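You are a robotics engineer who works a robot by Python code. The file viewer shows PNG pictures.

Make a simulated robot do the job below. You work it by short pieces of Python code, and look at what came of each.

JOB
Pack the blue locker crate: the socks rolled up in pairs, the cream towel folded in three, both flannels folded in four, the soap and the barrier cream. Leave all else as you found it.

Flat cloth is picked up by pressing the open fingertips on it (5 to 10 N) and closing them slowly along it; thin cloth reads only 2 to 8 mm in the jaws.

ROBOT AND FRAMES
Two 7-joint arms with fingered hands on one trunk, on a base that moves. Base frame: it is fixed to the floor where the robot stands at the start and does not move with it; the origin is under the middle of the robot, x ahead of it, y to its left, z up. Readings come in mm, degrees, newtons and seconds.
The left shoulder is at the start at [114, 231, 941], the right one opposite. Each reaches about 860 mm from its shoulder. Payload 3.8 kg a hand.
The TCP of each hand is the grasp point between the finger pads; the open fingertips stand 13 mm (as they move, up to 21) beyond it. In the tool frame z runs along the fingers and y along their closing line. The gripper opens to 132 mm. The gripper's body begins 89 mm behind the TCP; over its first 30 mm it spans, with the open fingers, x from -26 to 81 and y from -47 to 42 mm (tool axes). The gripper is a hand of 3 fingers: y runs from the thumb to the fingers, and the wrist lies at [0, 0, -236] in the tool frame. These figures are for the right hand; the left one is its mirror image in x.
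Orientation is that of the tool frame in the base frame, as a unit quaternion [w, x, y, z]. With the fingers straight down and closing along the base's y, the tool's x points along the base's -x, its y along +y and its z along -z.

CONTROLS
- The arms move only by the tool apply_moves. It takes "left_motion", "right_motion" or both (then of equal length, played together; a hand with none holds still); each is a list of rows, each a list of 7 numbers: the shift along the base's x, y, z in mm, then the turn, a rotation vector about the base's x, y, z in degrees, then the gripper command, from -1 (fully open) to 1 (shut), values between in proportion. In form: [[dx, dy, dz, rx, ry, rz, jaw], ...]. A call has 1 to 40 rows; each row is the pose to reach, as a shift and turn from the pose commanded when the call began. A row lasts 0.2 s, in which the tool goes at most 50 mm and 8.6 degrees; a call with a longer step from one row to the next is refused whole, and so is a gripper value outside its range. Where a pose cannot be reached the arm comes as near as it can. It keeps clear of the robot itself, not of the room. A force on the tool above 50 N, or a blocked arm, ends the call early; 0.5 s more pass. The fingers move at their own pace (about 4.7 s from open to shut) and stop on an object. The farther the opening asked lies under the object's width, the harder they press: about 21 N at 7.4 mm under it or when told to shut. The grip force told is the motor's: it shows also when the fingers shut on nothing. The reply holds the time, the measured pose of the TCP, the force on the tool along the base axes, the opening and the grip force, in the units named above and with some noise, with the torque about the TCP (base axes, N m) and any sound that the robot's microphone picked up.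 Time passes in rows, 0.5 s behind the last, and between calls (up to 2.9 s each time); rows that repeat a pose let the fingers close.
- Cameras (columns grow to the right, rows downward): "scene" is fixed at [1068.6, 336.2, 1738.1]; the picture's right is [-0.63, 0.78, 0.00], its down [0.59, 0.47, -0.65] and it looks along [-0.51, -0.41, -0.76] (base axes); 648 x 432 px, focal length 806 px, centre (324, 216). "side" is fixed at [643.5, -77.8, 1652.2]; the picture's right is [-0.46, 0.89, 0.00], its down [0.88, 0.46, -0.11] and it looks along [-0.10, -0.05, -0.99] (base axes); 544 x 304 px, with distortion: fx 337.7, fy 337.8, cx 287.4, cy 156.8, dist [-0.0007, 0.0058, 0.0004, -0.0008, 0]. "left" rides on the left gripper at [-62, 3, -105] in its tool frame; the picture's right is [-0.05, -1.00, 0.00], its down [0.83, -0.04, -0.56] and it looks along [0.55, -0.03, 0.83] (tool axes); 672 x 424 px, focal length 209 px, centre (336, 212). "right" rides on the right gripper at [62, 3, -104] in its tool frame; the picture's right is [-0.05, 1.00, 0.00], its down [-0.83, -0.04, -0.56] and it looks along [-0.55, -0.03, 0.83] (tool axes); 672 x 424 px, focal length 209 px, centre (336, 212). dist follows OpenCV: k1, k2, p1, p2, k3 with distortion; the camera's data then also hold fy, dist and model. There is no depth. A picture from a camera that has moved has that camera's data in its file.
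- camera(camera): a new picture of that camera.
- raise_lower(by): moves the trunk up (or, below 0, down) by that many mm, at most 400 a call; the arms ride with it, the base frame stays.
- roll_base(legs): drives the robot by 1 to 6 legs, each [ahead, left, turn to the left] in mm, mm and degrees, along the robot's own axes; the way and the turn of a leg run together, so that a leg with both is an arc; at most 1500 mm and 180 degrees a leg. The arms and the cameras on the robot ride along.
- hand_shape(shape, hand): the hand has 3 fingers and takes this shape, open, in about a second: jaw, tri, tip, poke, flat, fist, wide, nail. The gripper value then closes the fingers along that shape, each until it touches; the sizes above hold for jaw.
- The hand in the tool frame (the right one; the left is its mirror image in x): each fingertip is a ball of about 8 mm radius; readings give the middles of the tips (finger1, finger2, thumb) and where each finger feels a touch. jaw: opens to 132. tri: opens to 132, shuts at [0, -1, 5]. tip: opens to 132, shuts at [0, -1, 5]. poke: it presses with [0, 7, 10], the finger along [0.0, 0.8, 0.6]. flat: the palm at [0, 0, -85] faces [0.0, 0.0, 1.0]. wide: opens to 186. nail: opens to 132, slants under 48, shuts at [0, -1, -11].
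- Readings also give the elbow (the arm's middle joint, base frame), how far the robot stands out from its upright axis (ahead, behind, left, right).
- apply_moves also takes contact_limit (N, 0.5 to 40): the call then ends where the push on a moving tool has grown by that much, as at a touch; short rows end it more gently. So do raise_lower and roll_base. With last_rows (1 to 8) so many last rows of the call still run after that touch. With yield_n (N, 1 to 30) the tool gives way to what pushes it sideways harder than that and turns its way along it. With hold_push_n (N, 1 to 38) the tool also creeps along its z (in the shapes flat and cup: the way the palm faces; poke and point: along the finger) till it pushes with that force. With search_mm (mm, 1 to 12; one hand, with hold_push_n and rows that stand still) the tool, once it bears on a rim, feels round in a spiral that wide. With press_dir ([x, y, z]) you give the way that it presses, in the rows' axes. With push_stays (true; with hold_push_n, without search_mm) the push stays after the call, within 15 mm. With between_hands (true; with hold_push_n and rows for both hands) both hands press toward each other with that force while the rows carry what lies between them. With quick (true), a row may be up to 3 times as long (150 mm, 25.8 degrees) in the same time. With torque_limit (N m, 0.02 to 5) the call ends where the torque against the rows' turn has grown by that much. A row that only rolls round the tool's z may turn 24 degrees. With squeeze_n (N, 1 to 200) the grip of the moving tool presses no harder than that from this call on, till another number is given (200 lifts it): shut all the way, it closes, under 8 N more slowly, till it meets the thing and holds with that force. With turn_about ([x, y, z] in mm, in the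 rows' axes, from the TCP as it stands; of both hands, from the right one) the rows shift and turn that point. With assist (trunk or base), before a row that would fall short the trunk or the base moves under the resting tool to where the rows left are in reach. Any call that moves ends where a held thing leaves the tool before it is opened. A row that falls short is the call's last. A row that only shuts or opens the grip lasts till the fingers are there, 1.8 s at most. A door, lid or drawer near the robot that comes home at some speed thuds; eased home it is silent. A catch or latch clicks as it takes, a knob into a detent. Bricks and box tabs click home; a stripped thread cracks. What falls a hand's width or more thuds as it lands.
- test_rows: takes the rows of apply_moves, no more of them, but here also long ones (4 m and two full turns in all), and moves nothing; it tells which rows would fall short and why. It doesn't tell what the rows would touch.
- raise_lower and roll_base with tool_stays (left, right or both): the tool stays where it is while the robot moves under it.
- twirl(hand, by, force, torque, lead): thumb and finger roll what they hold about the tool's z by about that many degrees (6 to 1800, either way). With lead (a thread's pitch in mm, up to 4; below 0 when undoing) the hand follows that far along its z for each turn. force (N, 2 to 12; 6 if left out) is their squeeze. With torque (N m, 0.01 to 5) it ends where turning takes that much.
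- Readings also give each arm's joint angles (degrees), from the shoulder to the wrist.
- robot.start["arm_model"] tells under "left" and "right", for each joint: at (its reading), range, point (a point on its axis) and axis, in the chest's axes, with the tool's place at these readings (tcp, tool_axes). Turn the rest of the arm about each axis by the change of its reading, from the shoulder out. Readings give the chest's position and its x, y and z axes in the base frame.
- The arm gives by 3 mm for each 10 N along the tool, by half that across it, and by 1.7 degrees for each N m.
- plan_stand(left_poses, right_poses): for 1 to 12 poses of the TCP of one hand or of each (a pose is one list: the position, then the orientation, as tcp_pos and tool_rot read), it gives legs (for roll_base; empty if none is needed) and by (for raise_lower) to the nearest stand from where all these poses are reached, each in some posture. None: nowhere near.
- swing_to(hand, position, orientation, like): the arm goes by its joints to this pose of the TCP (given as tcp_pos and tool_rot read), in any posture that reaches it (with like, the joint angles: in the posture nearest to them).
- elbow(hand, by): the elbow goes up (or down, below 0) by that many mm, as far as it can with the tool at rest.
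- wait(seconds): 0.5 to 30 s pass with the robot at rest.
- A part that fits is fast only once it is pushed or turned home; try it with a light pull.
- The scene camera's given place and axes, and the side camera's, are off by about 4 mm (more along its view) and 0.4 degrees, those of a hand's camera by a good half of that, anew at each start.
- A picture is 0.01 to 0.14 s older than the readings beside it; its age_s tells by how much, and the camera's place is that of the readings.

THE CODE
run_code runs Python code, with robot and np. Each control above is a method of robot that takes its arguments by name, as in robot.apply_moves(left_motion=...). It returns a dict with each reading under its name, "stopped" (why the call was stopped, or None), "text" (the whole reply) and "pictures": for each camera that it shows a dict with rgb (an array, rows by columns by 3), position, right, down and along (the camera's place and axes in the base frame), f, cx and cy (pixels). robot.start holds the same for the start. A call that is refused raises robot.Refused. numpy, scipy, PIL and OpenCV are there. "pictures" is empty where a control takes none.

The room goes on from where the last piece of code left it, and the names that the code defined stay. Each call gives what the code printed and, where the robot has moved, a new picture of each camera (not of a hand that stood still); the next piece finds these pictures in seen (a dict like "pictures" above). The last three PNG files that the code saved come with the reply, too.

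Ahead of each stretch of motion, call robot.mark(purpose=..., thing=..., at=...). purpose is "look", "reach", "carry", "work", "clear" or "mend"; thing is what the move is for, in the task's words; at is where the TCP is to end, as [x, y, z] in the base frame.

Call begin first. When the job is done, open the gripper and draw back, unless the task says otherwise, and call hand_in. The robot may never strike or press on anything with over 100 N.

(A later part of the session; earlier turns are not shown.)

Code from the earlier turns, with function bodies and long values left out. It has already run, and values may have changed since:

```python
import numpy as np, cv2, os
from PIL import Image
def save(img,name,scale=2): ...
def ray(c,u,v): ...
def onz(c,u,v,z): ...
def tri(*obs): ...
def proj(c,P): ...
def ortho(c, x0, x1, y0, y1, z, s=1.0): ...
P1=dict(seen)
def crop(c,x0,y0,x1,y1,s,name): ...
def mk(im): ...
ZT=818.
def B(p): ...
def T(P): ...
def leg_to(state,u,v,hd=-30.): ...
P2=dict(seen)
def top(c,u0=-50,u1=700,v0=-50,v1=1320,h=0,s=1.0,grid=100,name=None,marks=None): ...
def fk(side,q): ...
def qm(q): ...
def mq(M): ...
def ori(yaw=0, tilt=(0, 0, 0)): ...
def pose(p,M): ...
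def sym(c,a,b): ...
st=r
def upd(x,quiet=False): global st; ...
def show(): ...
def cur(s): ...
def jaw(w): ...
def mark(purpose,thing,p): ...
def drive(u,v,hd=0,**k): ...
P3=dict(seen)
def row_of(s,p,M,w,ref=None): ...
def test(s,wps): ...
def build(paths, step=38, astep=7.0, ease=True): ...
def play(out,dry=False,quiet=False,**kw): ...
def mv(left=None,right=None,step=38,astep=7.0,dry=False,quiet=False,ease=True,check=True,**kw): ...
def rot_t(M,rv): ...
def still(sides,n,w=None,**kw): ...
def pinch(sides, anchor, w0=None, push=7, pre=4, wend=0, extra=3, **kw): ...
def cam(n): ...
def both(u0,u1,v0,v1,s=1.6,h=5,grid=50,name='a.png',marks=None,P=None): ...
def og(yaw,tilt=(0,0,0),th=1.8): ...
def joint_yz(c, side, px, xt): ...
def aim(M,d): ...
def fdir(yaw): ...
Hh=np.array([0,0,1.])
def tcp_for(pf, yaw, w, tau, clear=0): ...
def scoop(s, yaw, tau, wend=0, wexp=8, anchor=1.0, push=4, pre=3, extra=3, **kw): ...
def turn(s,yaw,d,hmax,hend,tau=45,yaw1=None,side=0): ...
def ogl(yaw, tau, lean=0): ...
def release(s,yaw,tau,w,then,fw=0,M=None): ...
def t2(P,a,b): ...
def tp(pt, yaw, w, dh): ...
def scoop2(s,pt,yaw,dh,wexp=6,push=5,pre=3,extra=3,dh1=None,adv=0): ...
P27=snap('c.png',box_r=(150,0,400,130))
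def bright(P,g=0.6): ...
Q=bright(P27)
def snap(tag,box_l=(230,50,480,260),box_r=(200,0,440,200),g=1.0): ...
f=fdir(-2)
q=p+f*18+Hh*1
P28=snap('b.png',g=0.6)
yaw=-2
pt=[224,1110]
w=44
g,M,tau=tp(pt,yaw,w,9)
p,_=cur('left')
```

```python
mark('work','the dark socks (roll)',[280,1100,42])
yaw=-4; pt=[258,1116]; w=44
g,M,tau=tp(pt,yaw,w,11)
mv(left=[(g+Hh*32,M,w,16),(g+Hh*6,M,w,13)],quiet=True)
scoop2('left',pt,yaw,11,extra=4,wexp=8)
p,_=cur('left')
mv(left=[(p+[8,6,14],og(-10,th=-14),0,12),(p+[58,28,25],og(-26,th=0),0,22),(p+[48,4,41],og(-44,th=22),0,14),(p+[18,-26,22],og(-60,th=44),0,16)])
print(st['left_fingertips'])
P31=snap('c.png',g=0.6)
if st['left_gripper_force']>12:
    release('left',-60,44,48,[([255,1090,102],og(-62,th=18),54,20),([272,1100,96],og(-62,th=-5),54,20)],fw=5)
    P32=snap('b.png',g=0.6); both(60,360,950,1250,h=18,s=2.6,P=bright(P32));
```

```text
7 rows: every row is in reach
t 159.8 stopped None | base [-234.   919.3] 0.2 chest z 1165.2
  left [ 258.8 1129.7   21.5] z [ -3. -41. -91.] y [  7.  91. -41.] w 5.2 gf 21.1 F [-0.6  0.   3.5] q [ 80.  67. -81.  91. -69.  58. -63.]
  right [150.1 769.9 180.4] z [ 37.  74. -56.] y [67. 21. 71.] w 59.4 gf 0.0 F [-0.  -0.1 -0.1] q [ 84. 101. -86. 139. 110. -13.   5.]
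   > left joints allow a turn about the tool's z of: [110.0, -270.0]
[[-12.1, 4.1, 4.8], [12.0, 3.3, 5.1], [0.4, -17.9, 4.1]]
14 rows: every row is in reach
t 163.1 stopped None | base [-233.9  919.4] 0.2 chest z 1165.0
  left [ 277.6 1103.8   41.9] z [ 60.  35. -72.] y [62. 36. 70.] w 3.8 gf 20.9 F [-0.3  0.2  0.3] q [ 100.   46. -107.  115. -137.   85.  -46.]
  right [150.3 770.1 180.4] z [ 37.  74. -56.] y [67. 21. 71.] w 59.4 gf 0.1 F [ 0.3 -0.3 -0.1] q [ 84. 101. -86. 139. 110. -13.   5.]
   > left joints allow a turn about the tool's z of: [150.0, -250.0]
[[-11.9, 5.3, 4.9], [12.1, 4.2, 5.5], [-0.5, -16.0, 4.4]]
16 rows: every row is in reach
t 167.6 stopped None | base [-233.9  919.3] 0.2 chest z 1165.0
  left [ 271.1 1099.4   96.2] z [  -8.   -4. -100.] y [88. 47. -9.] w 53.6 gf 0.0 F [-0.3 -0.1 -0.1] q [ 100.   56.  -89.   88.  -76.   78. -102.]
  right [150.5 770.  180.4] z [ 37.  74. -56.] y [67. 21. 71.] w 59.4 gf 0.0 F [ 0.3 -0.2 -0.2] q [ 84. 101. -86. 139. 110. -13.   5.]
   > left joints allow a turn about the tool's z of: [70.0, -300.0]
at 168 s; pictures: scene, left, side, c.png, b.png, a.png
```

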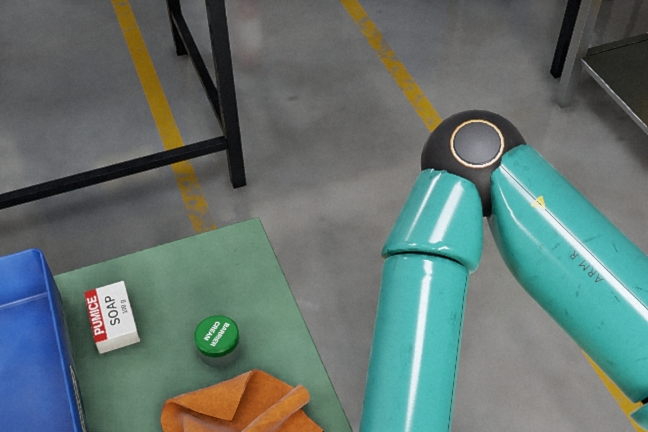

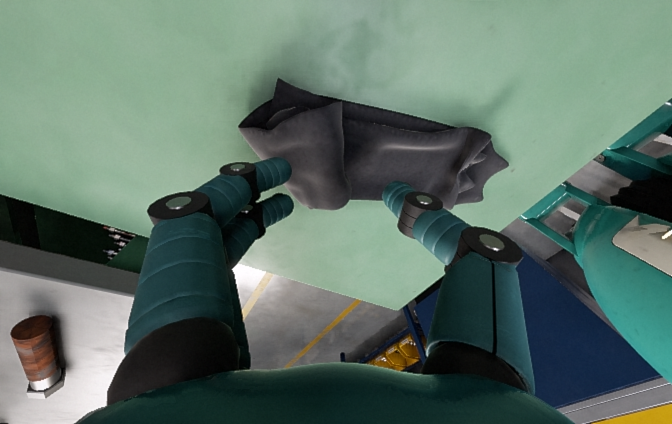

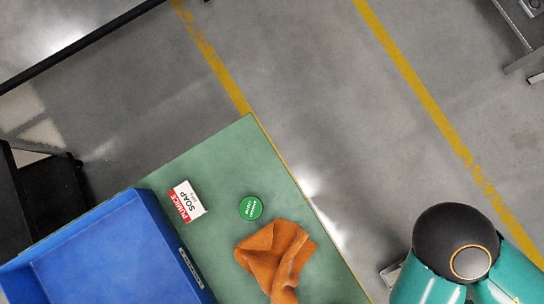

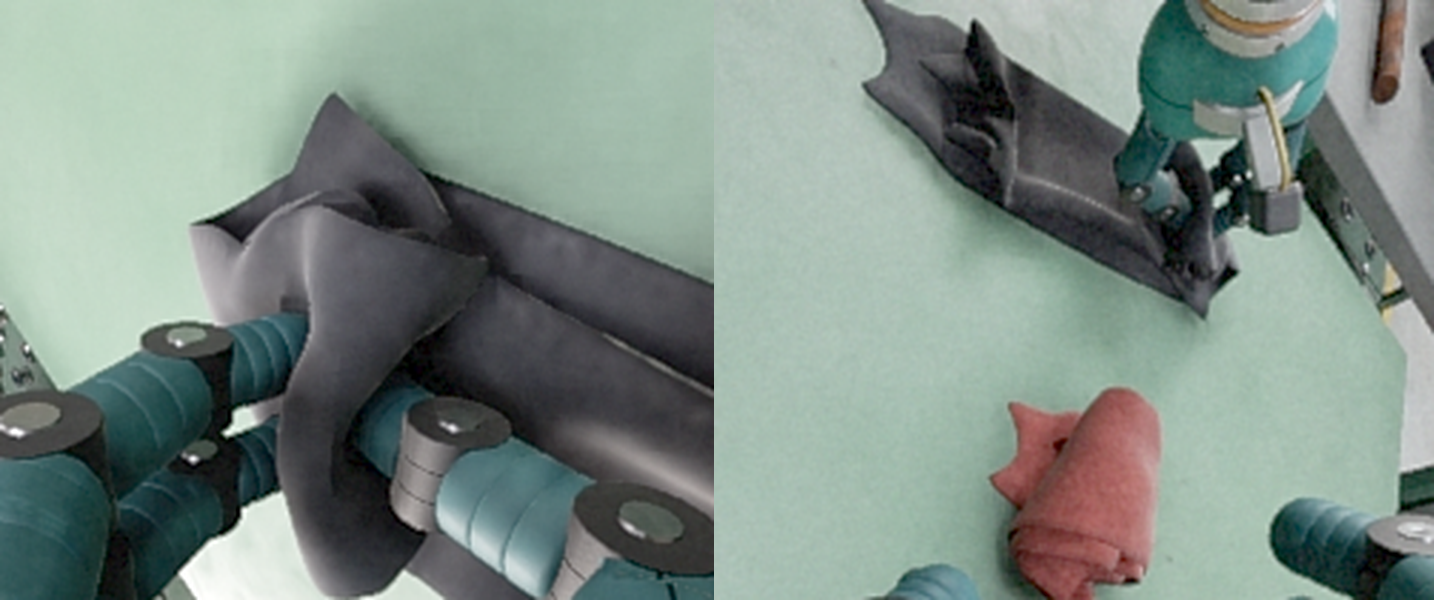

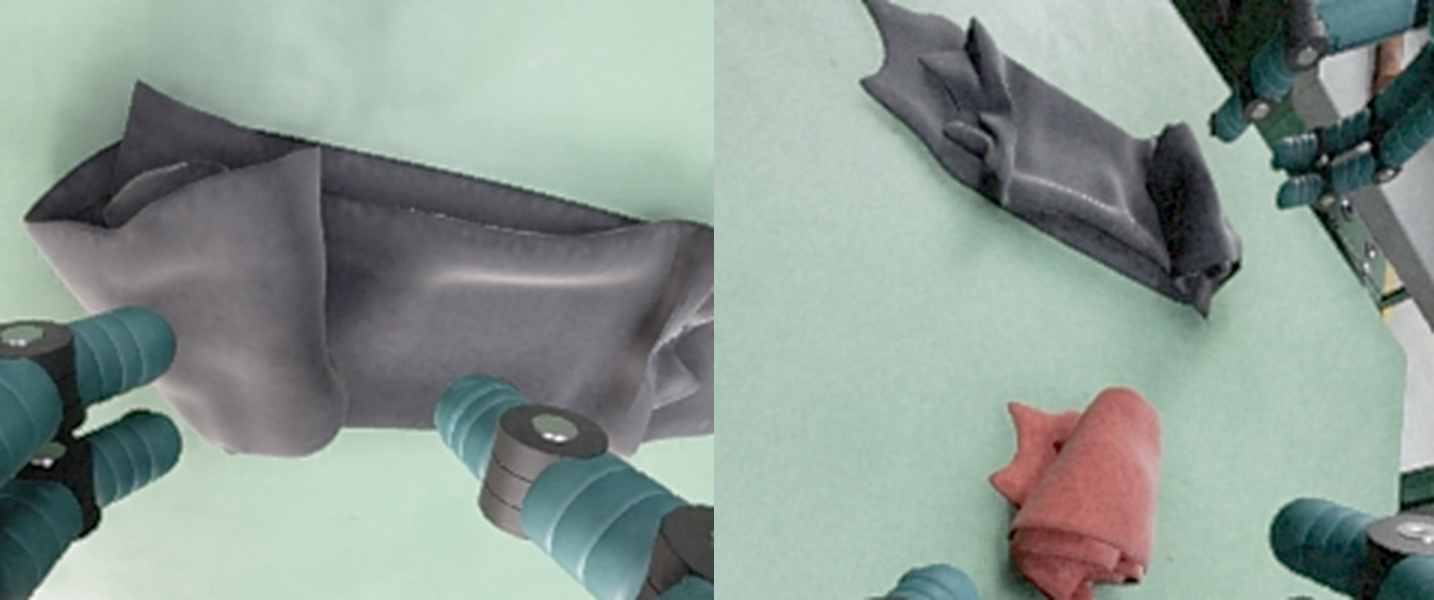

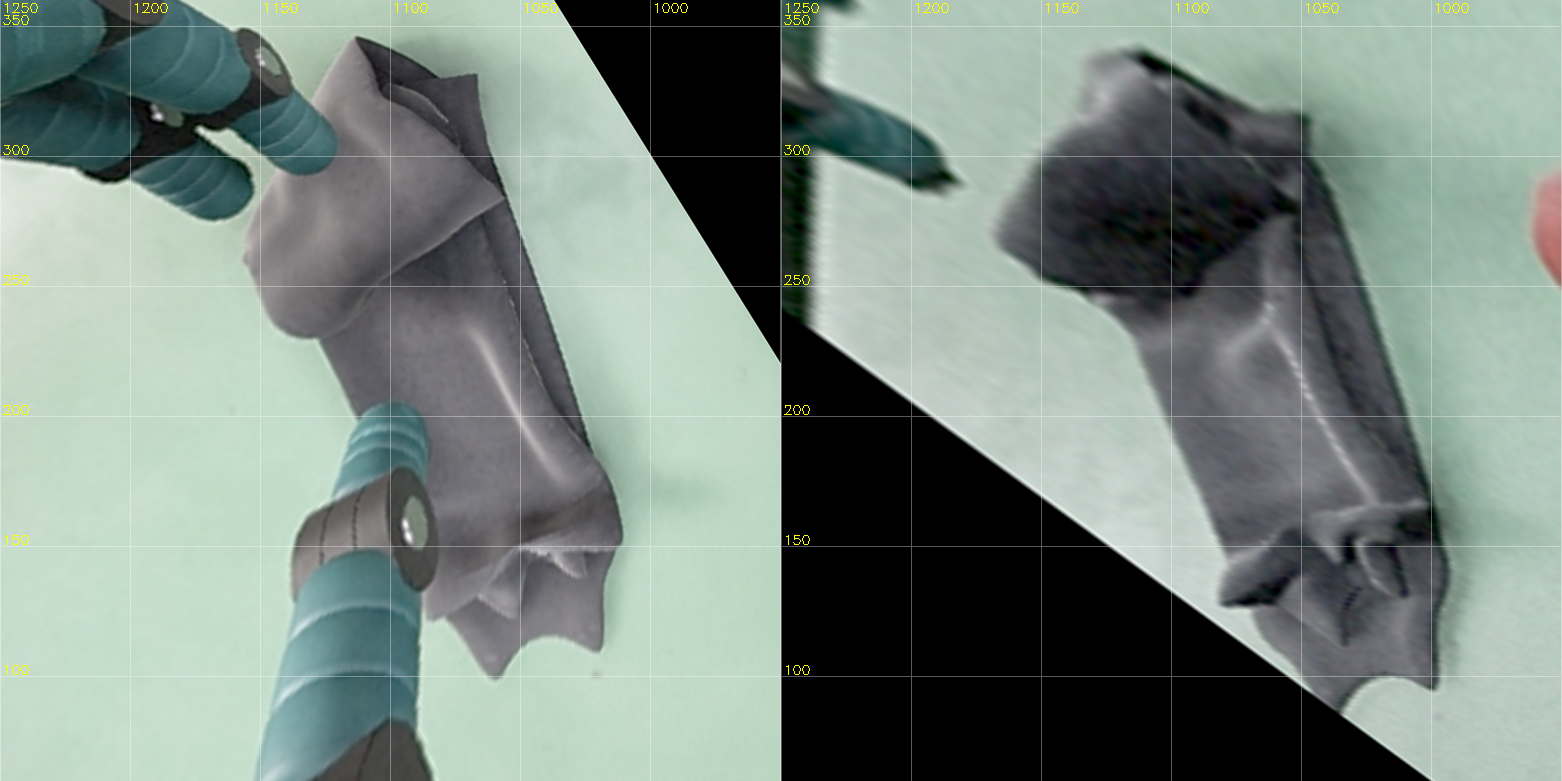

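```python
mark('work','the dark socks (roll)',[283,1112,45])
yaw=-45; pt=[270,1105]; w=50
g,M,tau=tp(pt,yaw,w,13)
mv(left=[(g+Hh*36,M,w,16),(g+Hh*6,M,w,13)],quiet=True)
scoop2('left',pt,yaw,13,extra=4,wexp=10)
p,_=cur('left')
mv(left=[(p+[9,4,14],og(-48,th=-14),0,12),(p+[58,20,25],og(-55,th=2),0,20),(p+[40,12,42],og(-60,th=22),0,14),(p+[4,-6,23],og(-66,th=44),0,16)])
print(st['left_fingertips'])
P33=snap('c.png',g=0.6)
if st['left_gripper_force']>12:
    release('left',-66,44,50,[([258,1100,106],og(-66,th=18),56,20),([275,1108,100],og(-66,th=-5),56,20)],fw=4)
    P34=snap('b.png',g=0.6); both(80,380,950,1250,h=20,s=2.6,P=bright(P34));
```

```text
7 rows: every row is in reach
t 172.9 stopped None | base [-233.9  919.3] 0.2 chest z 1165.1
  left [ 280.8 1115.2   19.7] z [-32. -33. -89.] y [ 63.  63. -46.] w 8.4 gf 20.6 F [-0.3 -0.2  3.3] q [  86.   49.  -84.   61.  -59.   81. -112.]
  right [150.3 769.9 180.3] z [ 37.  74. -56.] y [67. 21. 71.] w 59.4 gf 0.0 F [ 0.1 -0.2 -0.1] q [ 84. 101. -86. 139. 110. -13.   5.]
   > left joints allow a turn about the tool's z of: [60.0, -310.0]
[[-12.0, 4.9, 6.0], [11.6, 5.0, 5.0], [0.4, -23.3, 4.7]]
12 rows: every row is in reach
t 176.0 stopped None | base [-233.9  919.3] 0.2 chest z 1164.4
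  left [ 284.2 1109.3   41.9] z [ 64.  28. -72.] y [65. 29. 70.] w 7.8 gf 21.2 F [-0.1 -0.3  0.1] q [ 100.   50. -108.  117. -141.   81.  -51.]
  right [150.4 769.9 180.5] z [ 37.  74. -56.] y [67. 21. 71.] w 59.4 gf 0.0 F [ 0.2 -0.1 -0.1] q [ 84. 102. -86. 139. 110. -14.   5.]
   > left joints allow a turn about the tool's z of: [150.0, -260.0]
[[-12.0, 4.9, 6.0], [11.6, 5.0, 5.0], [-0.2, -18.7, 2.3]]
16 rows: every row is in reach
t 180.5 stopped None | base [-233.9  919.3] 0.2 chest z 1164.8
  left [ 275.4 1107.9   99.5] z [  -8.   -4. -100.] y [91. 40. -9.] w 56.0 gf 0.1 F [-0.3 -0.2 -0.3] q [ 102.   57.  -93.   88.  -74.   76. -108.]
  right [150.4 770.1 180.3] z [ 37.  74. -56.] y [67. 21. 71.] w 59.4 gf 0.0 F [ 0.2 -0.2 -0.1] q [ 84. 101. -86. 139. 110. -13.   5.]
   > left joints allow a turn about the tool's z of: [60.0, -300.0]
at 180 s; pictures: scene, left, side, c.png, b.png, a.png
```

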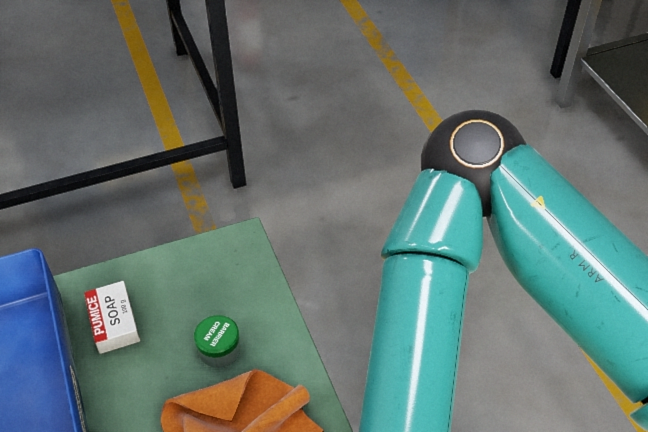

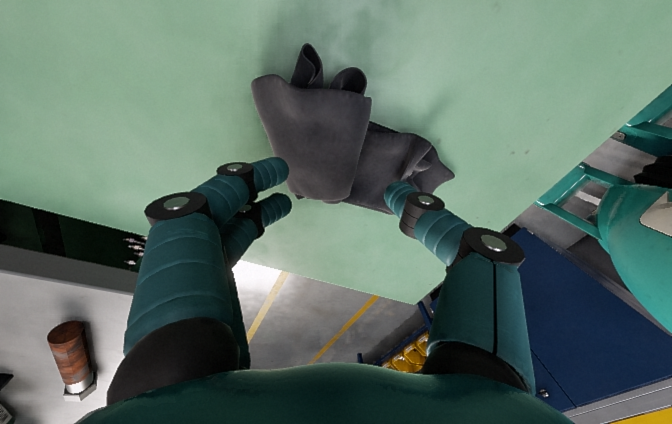

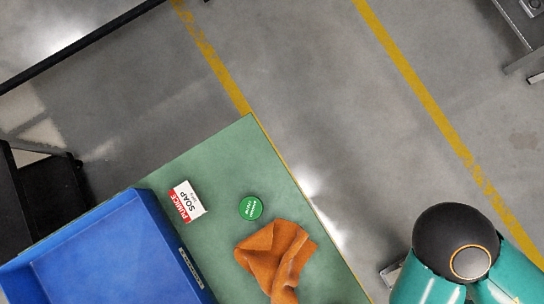

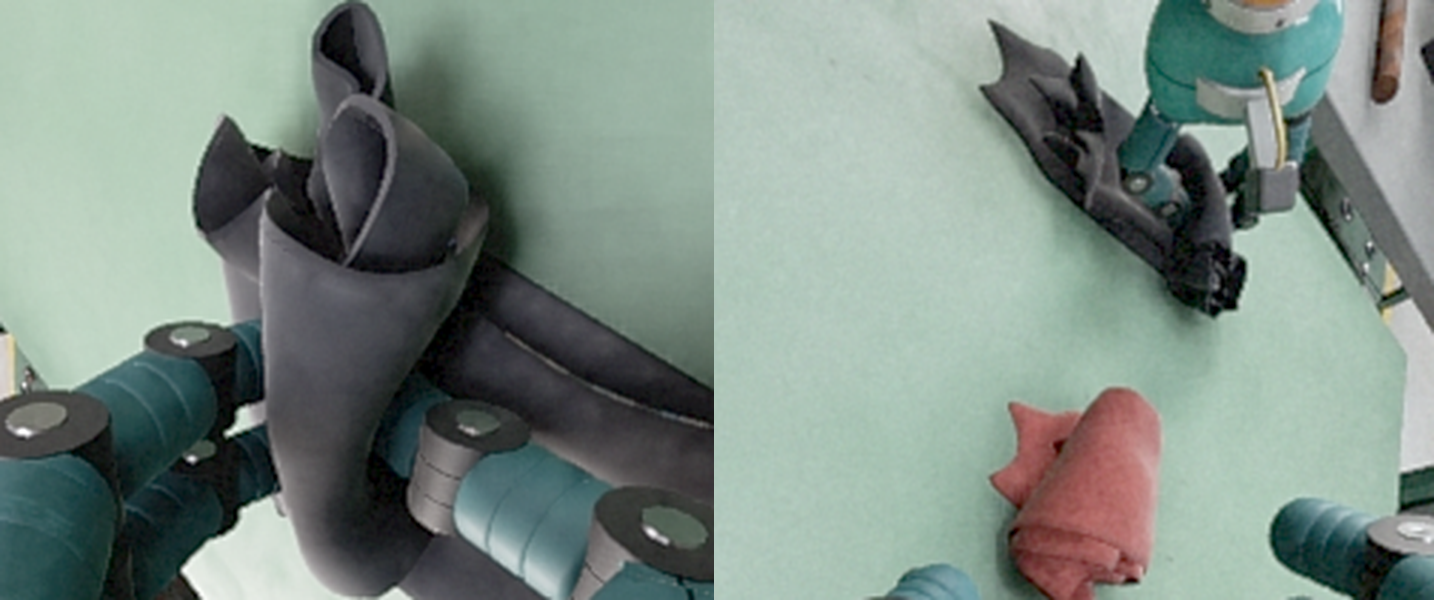

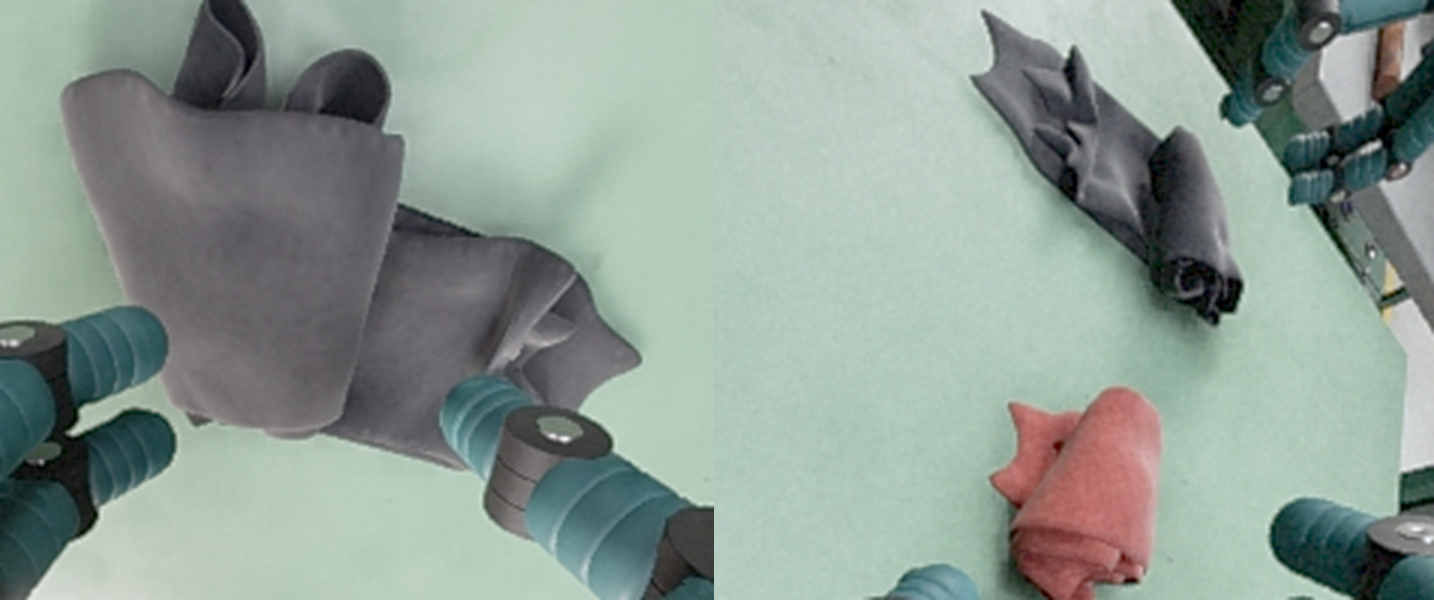

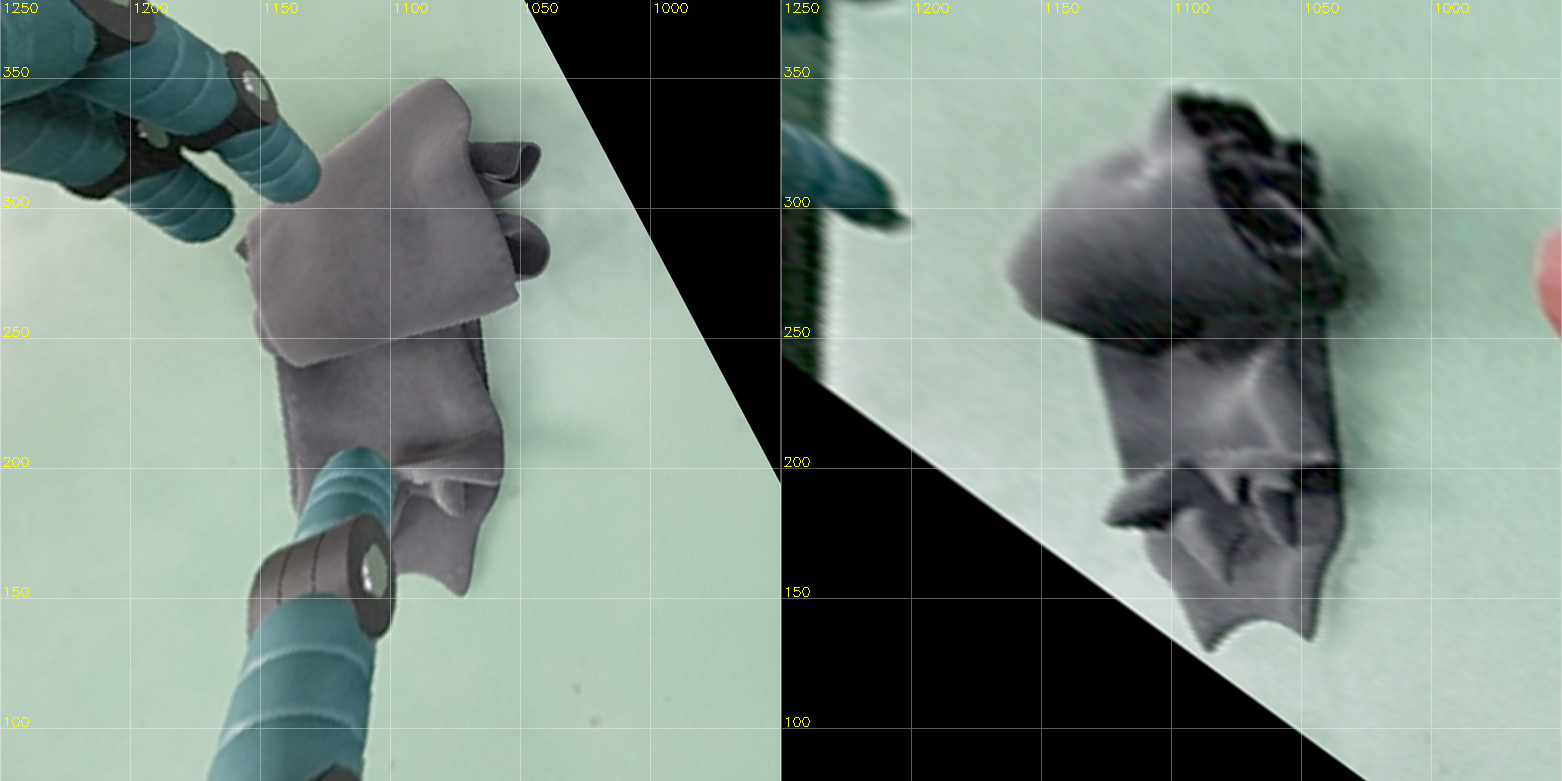

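```python
mark('work','the dark socks (last turn)',[262,1097,47])
yaw=-62; pt=[269,1097]; w=58
g,M,tau=tp(pt,yaw,w,14)
mv(left=[(g+Hh*38,M,w,16),(g+Hh*6,M,w,13)],quiet=True)
scoop2('left',pt,yaw,13,extra=4,wexp=12,adv=4)
p,_=cur('left')
mv(left=[(p+[7,2,15],og(-65,th=-13),0,12),(p+[56,8,28],og(-72,th=3),0,20),(p+[32,3,46],og(-77,th=23),0,14),(p+[-18,-6,27],og(-82,th=45),0,16)])
print(st['left_fingertips'])
P35=snap('c.png',g=0.6)
if st['left_gripper_force']>12:
    release('left',-82,45,56,[([235,1092,115],og(-82,th=20),80,20),([250,1095,115],og(-82,th=1),80,20)],fw=4)
    P36=snap('b.png',g=0.6); both(80,380,950,1250,h=20,s=2.6,P=bright(P36));
```

```text
7 rows: every row is in reach
t 186.0 stopped None | base [-234.   919.3] 0.2 chest z 1164.9
  left [ 278.6 1101.3   20.1] z [-38. -20. -90.] y [ 79.  43. -44.] w 12.2 gf 20.9 F [-0.5 -0.6  2.9] q [  90.   43.  -88.   56.  -61.   86. -126.]
  right [150.2 769.9 180.3] z [ 37.  74. -56.] y [67. 21. 71.] w 59.4 gf 0.0 F [-0.1 -0.  -0.1] q [ 84. 101. -86. 139. 110. -13.   5.]
   > left joints allow a turn about the tool's z of: [50.0, -320.0]
[[-11.8, 3.2, 4.9], [12.4, 1.6, 5.2], [-0.2, -28.9, 6.1]]
12 rows: every row is in reach
t 189.1 stopped None | base [-233.9  919.3] 0.2 chest z 1164.4
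  left [ 260.1 1096.    46.3] z [ 70.  10. -71.] y [70. 10. 71.] w 11.6 gf 21.0 F [-0.2 -0.4 -0.1] q [  96.   56. -106.  127. -153.   77.  -60.]
  right [150.4 769.9 180.5] z [ 37.  74. -56.] y [67. 21. 71.] w 59.4 gf 0.1 F [ 0.2 -0.1  0. ] q [ 84. 101. -86. 139. 110. -13.   5.]
   > left joints allow a turn about the tool's z of: [150.0, -270.0]
[[-11.9, 3.9, 5.0], [12.2, 2.6, 6.3], [-0.3, -24.2, 3.1]]
16 rows: every row is in reach
t 193.5 stopped None | base [-233.9  919.3] 0.2 chest z 1164.0
  left [ 250.2 1094.3  115.1] z [   2.    0. -100.] y [99. 14.  2.] w 79.2 gf 0.1 F [-0.6  0.  -0.3] q [ 108.   60.  -96.  101.  -79.   72. -112.]
  right [150.5 769.9 180.4] z [ 37.  74. -56.] y [67. 21. 71.] w 59.4 gf 0.0 F [ 0.2 -0.1 -0.1] q [ 84. 102. -86. 139. 110. -14.   5.]
   > left joints allow a turn about the tool's z of: [60.0, -300.0]
at 193 s; pictures: scene, left, side, c.png, b.png, a.png
```

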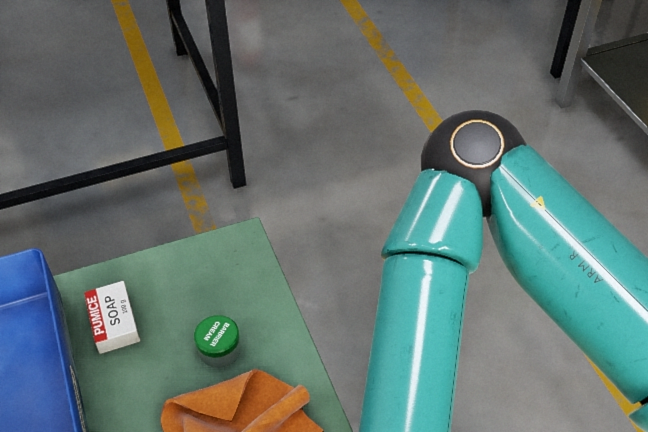

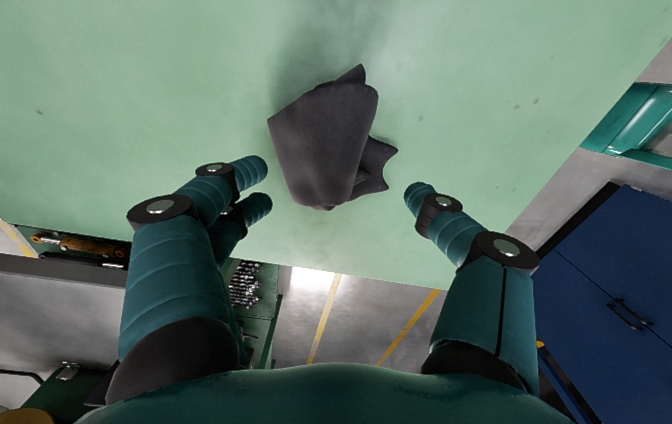

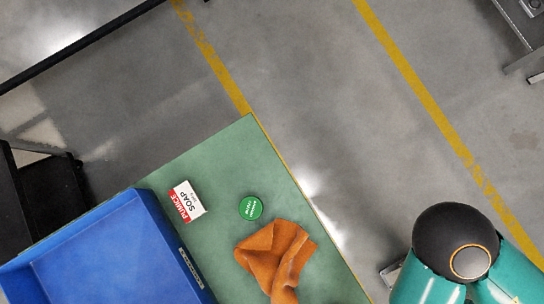

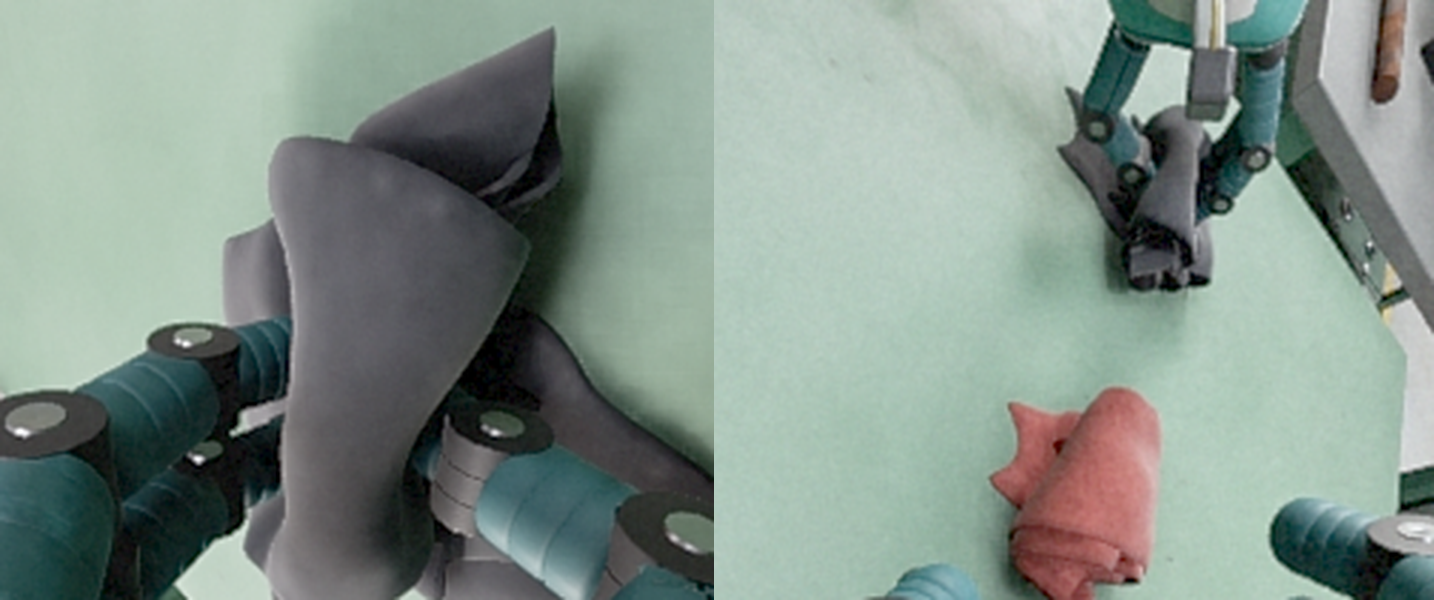

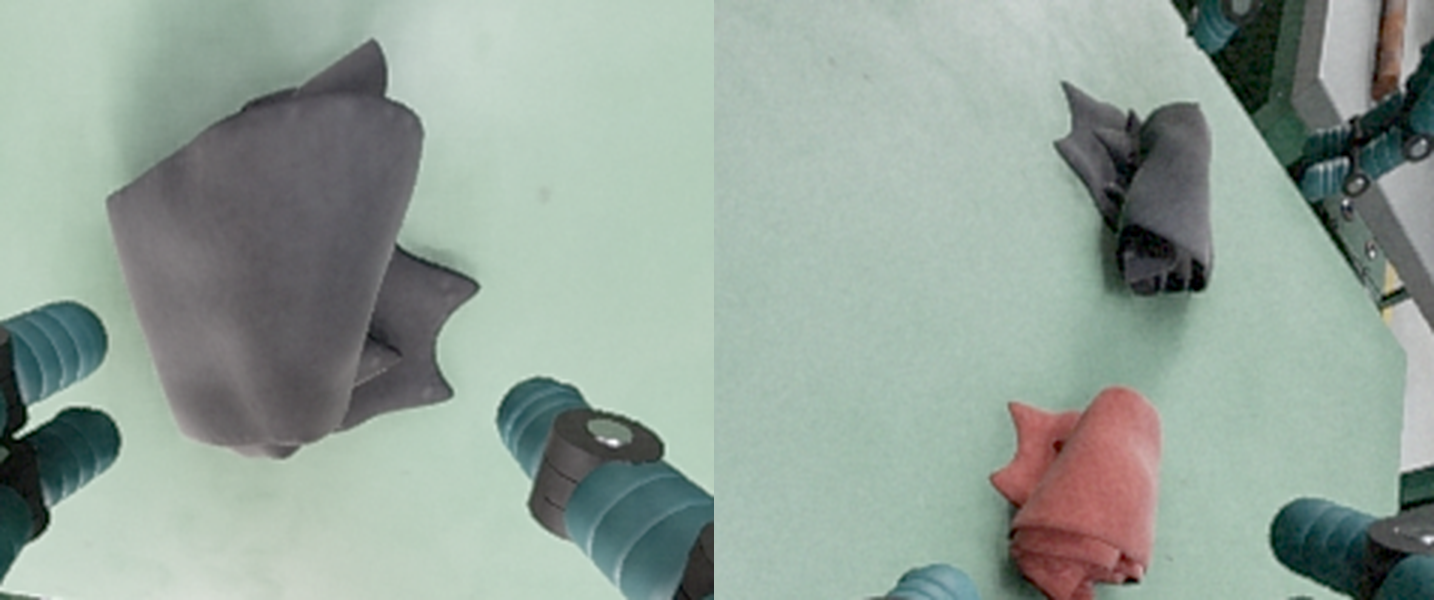

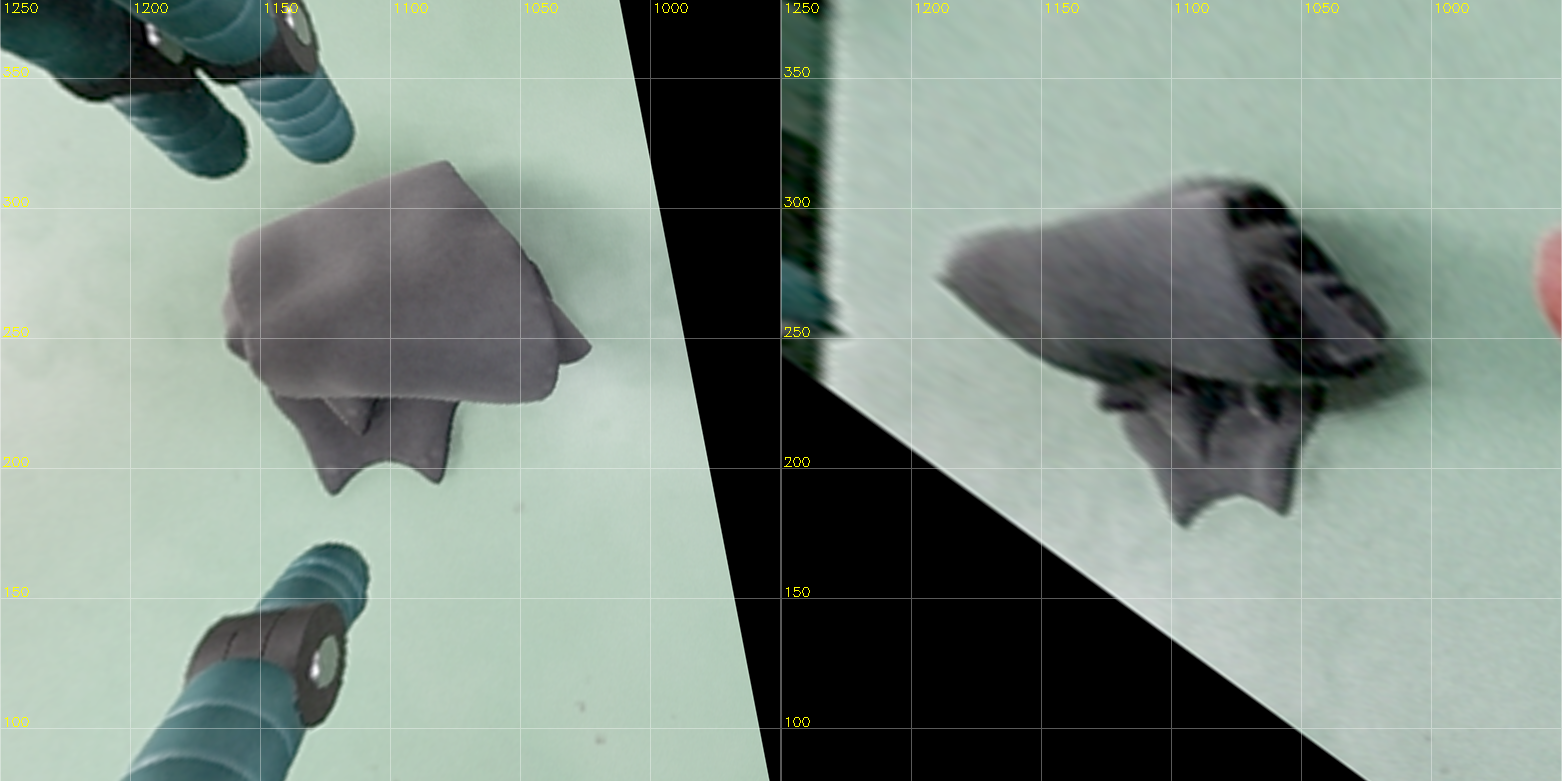

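```python
crop(P3['right'],90,150,340,310,6,'a.png'); crop(P2['right'],100,180,330,320,6,'b.png'); crop(P1['right'],255,240,420,360,8,'c.png')
```

```text
at 193 s; pictures: a.png, b.png, c.png
```

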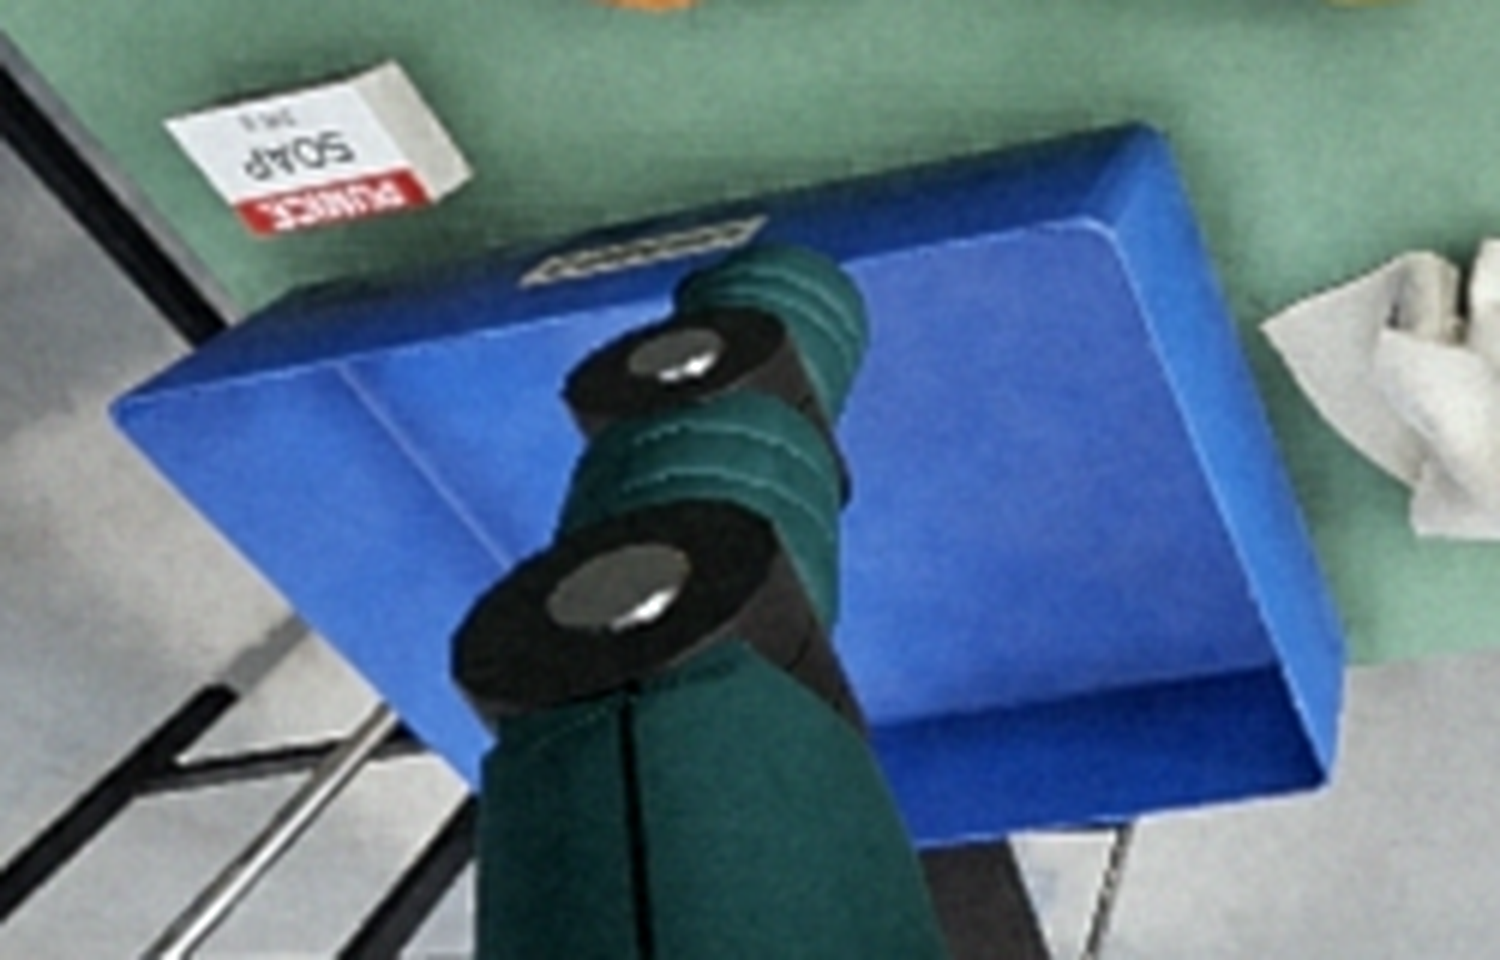

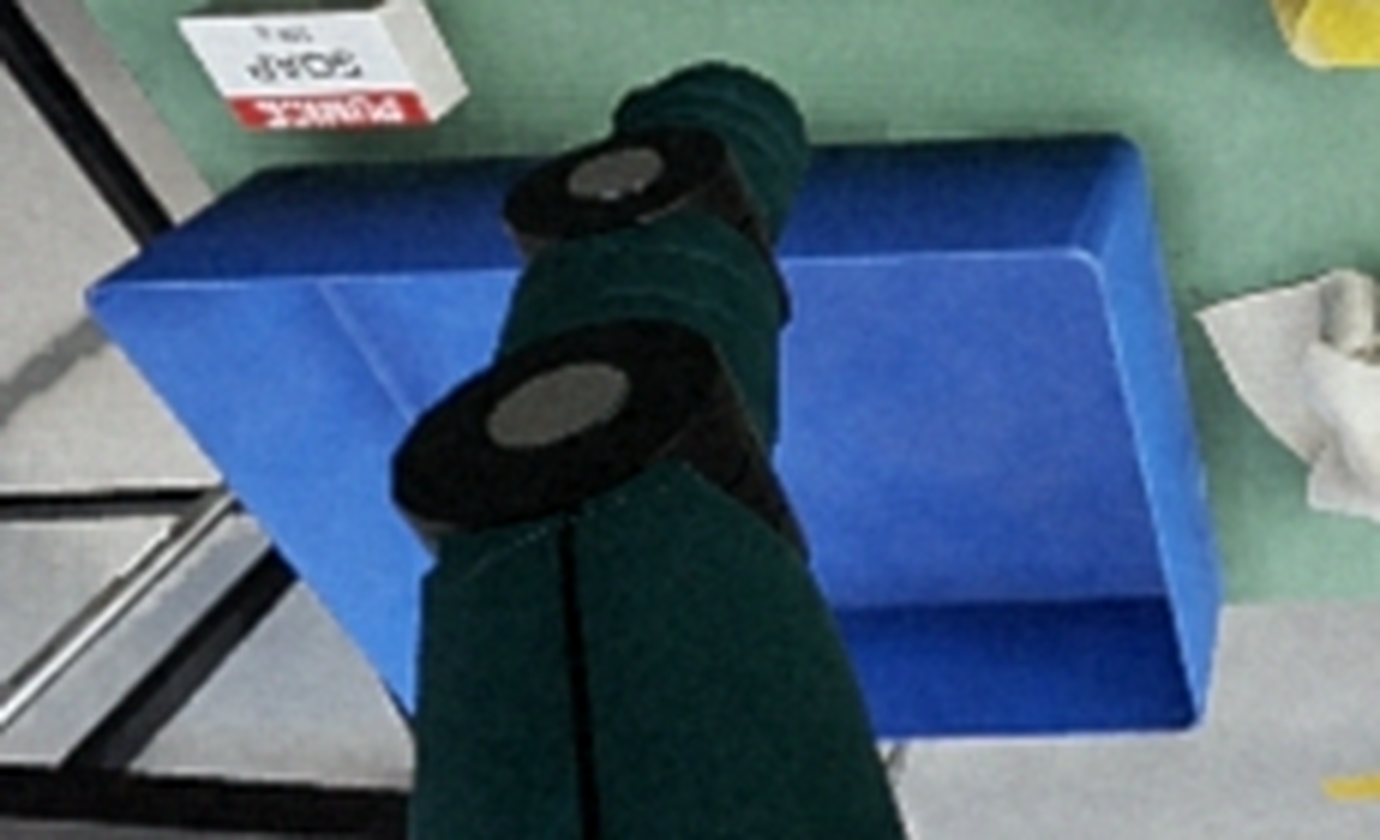

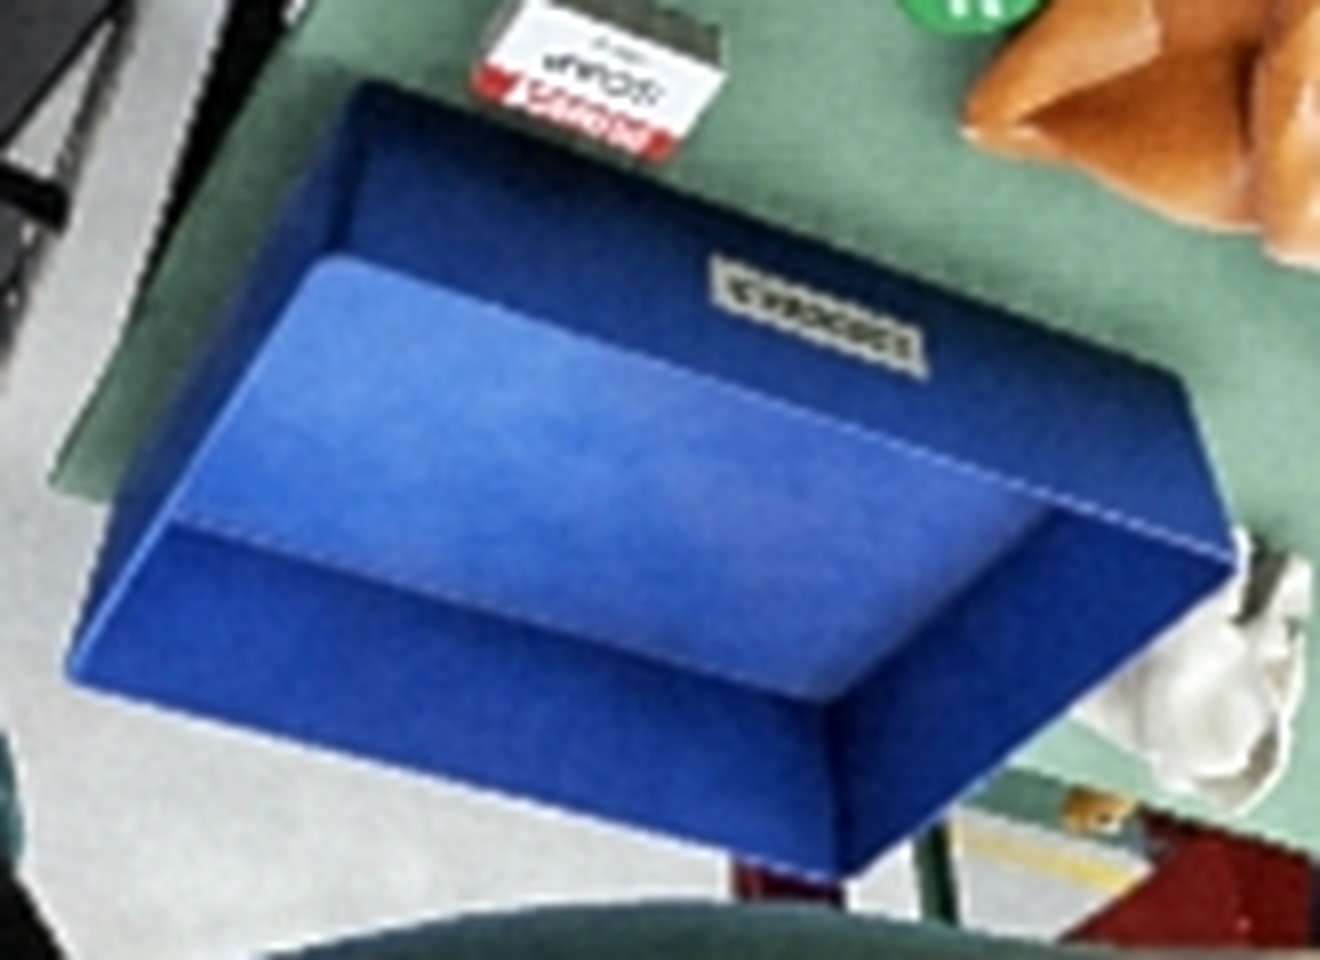

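```python
a=lambda x,y:(P3['right'],90+x/6-.5,150+y/6-.5); b=lambda x,y:(P2['right'],100+x/6-.5,180+y/6-.5); c=lambda x,y:(P1['right'],255+x/8-.5,240+y/8-.5)
for nm,o in [('near left',(a(1105,220),b(1095,250),c(1243,562))),('near right',(a(105,403),b(82,287),c(328,250))),('far left',(a(1332,788),b(1203,727),c(848,885)))]:
    X,e=tri(*o); print(nm,T(X),e, T(tri(*o[:2])[0]))
print('far right',T(onz(*c(60,680),ZT+100)))
print('floor',T(onz(*a(1155,118),ZT+2)),T(onz(*a(290,288),ZT+2)),T(onz(*b(1138,132),ZT+2)),T(onz(*b(262,168),ZT+2)))
print('soap',[T(tri(*o)[0]) for o in [(a(163,123),b(178,18)),(a(352,78),b(378,8)),(a(432,205),b(432,122)),(a(255,238),b(243,130))]])
```

```text
near left [316.  454.5  89. ] [2.9, 1.7, 4.6] [311.3 457.3  93.1]
near right [303.   21.3  96.1] [2.8, 0.7, 3.2] [298.   32.  102.2]
far left [650.7 448.1  91.6] [2.0, 2.0, 3.9] [644.6 450.1  93.8]
far right [636.   12.9 100. ]
floor [307.2 457.8   2. ] [299.5  26.4   2. ] [307.7 458.7   2. ] [302.2  26.8   2. ]
soap [array([212. ,  62.4,  27.1]), array([212.2, 152.6,  27.5]), array([269.4, 145.7,  26.1]), array([265.7,  63. ,  30.6])]
at 193 s; pictures: none, as the robot has not moved
```

```python
GL=dict(pt=[256,1094],yaw=-74,dh=13); GR=dict(pt=[244,888],yaw=-88,dh=11)
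gl,Ml,_=tp(GL['pt'],GL['yaw'],60,GL['dh']); gr,Mr,_=tp(GR['pt'],GR['yaw'],56,GR['dh'])
mark('reach','the two sock rolls',gl)
mv(left=[(gl+Hh*75,Ml,60),(gl+Hh*50,Ml,60)],right=[([225,850,140],og(-78,th=15),56),(gr+Hh*50,Mr,56)])
P37=both(150,380,780,1200,h=20,s=1.9)
```

```text
12 rows: every row is in reach
t 196.3 stopped None | base [-234.   919.3] 0.2 chest z 1165.4
  left [ 292.7 1105.3   71. ] z [-15.  -4. -99.] y [ 95.  27. -15.] w 59.2 gf 0.0 F [-0.5 -0.2 -0.3] q [ 100.   51.  -95.   76.  -70.   77. -122.]
  right [279.5 889.7  69.9] z [-14.  -1. -99.] y [ 99.   4. -14.] w 56.0 gf 0.1 F [-0.  -0.1 -0.1] q [102.  31. -88.  69. 104. -82.  54.]
   > left joints allow a turn about the tool's z of: [50.0, -310.0]
   > right joints allow a turn about the tool's z of: [120.0, -220.0]
at 196 s; pictures: scene, right, left, side, a.png
```

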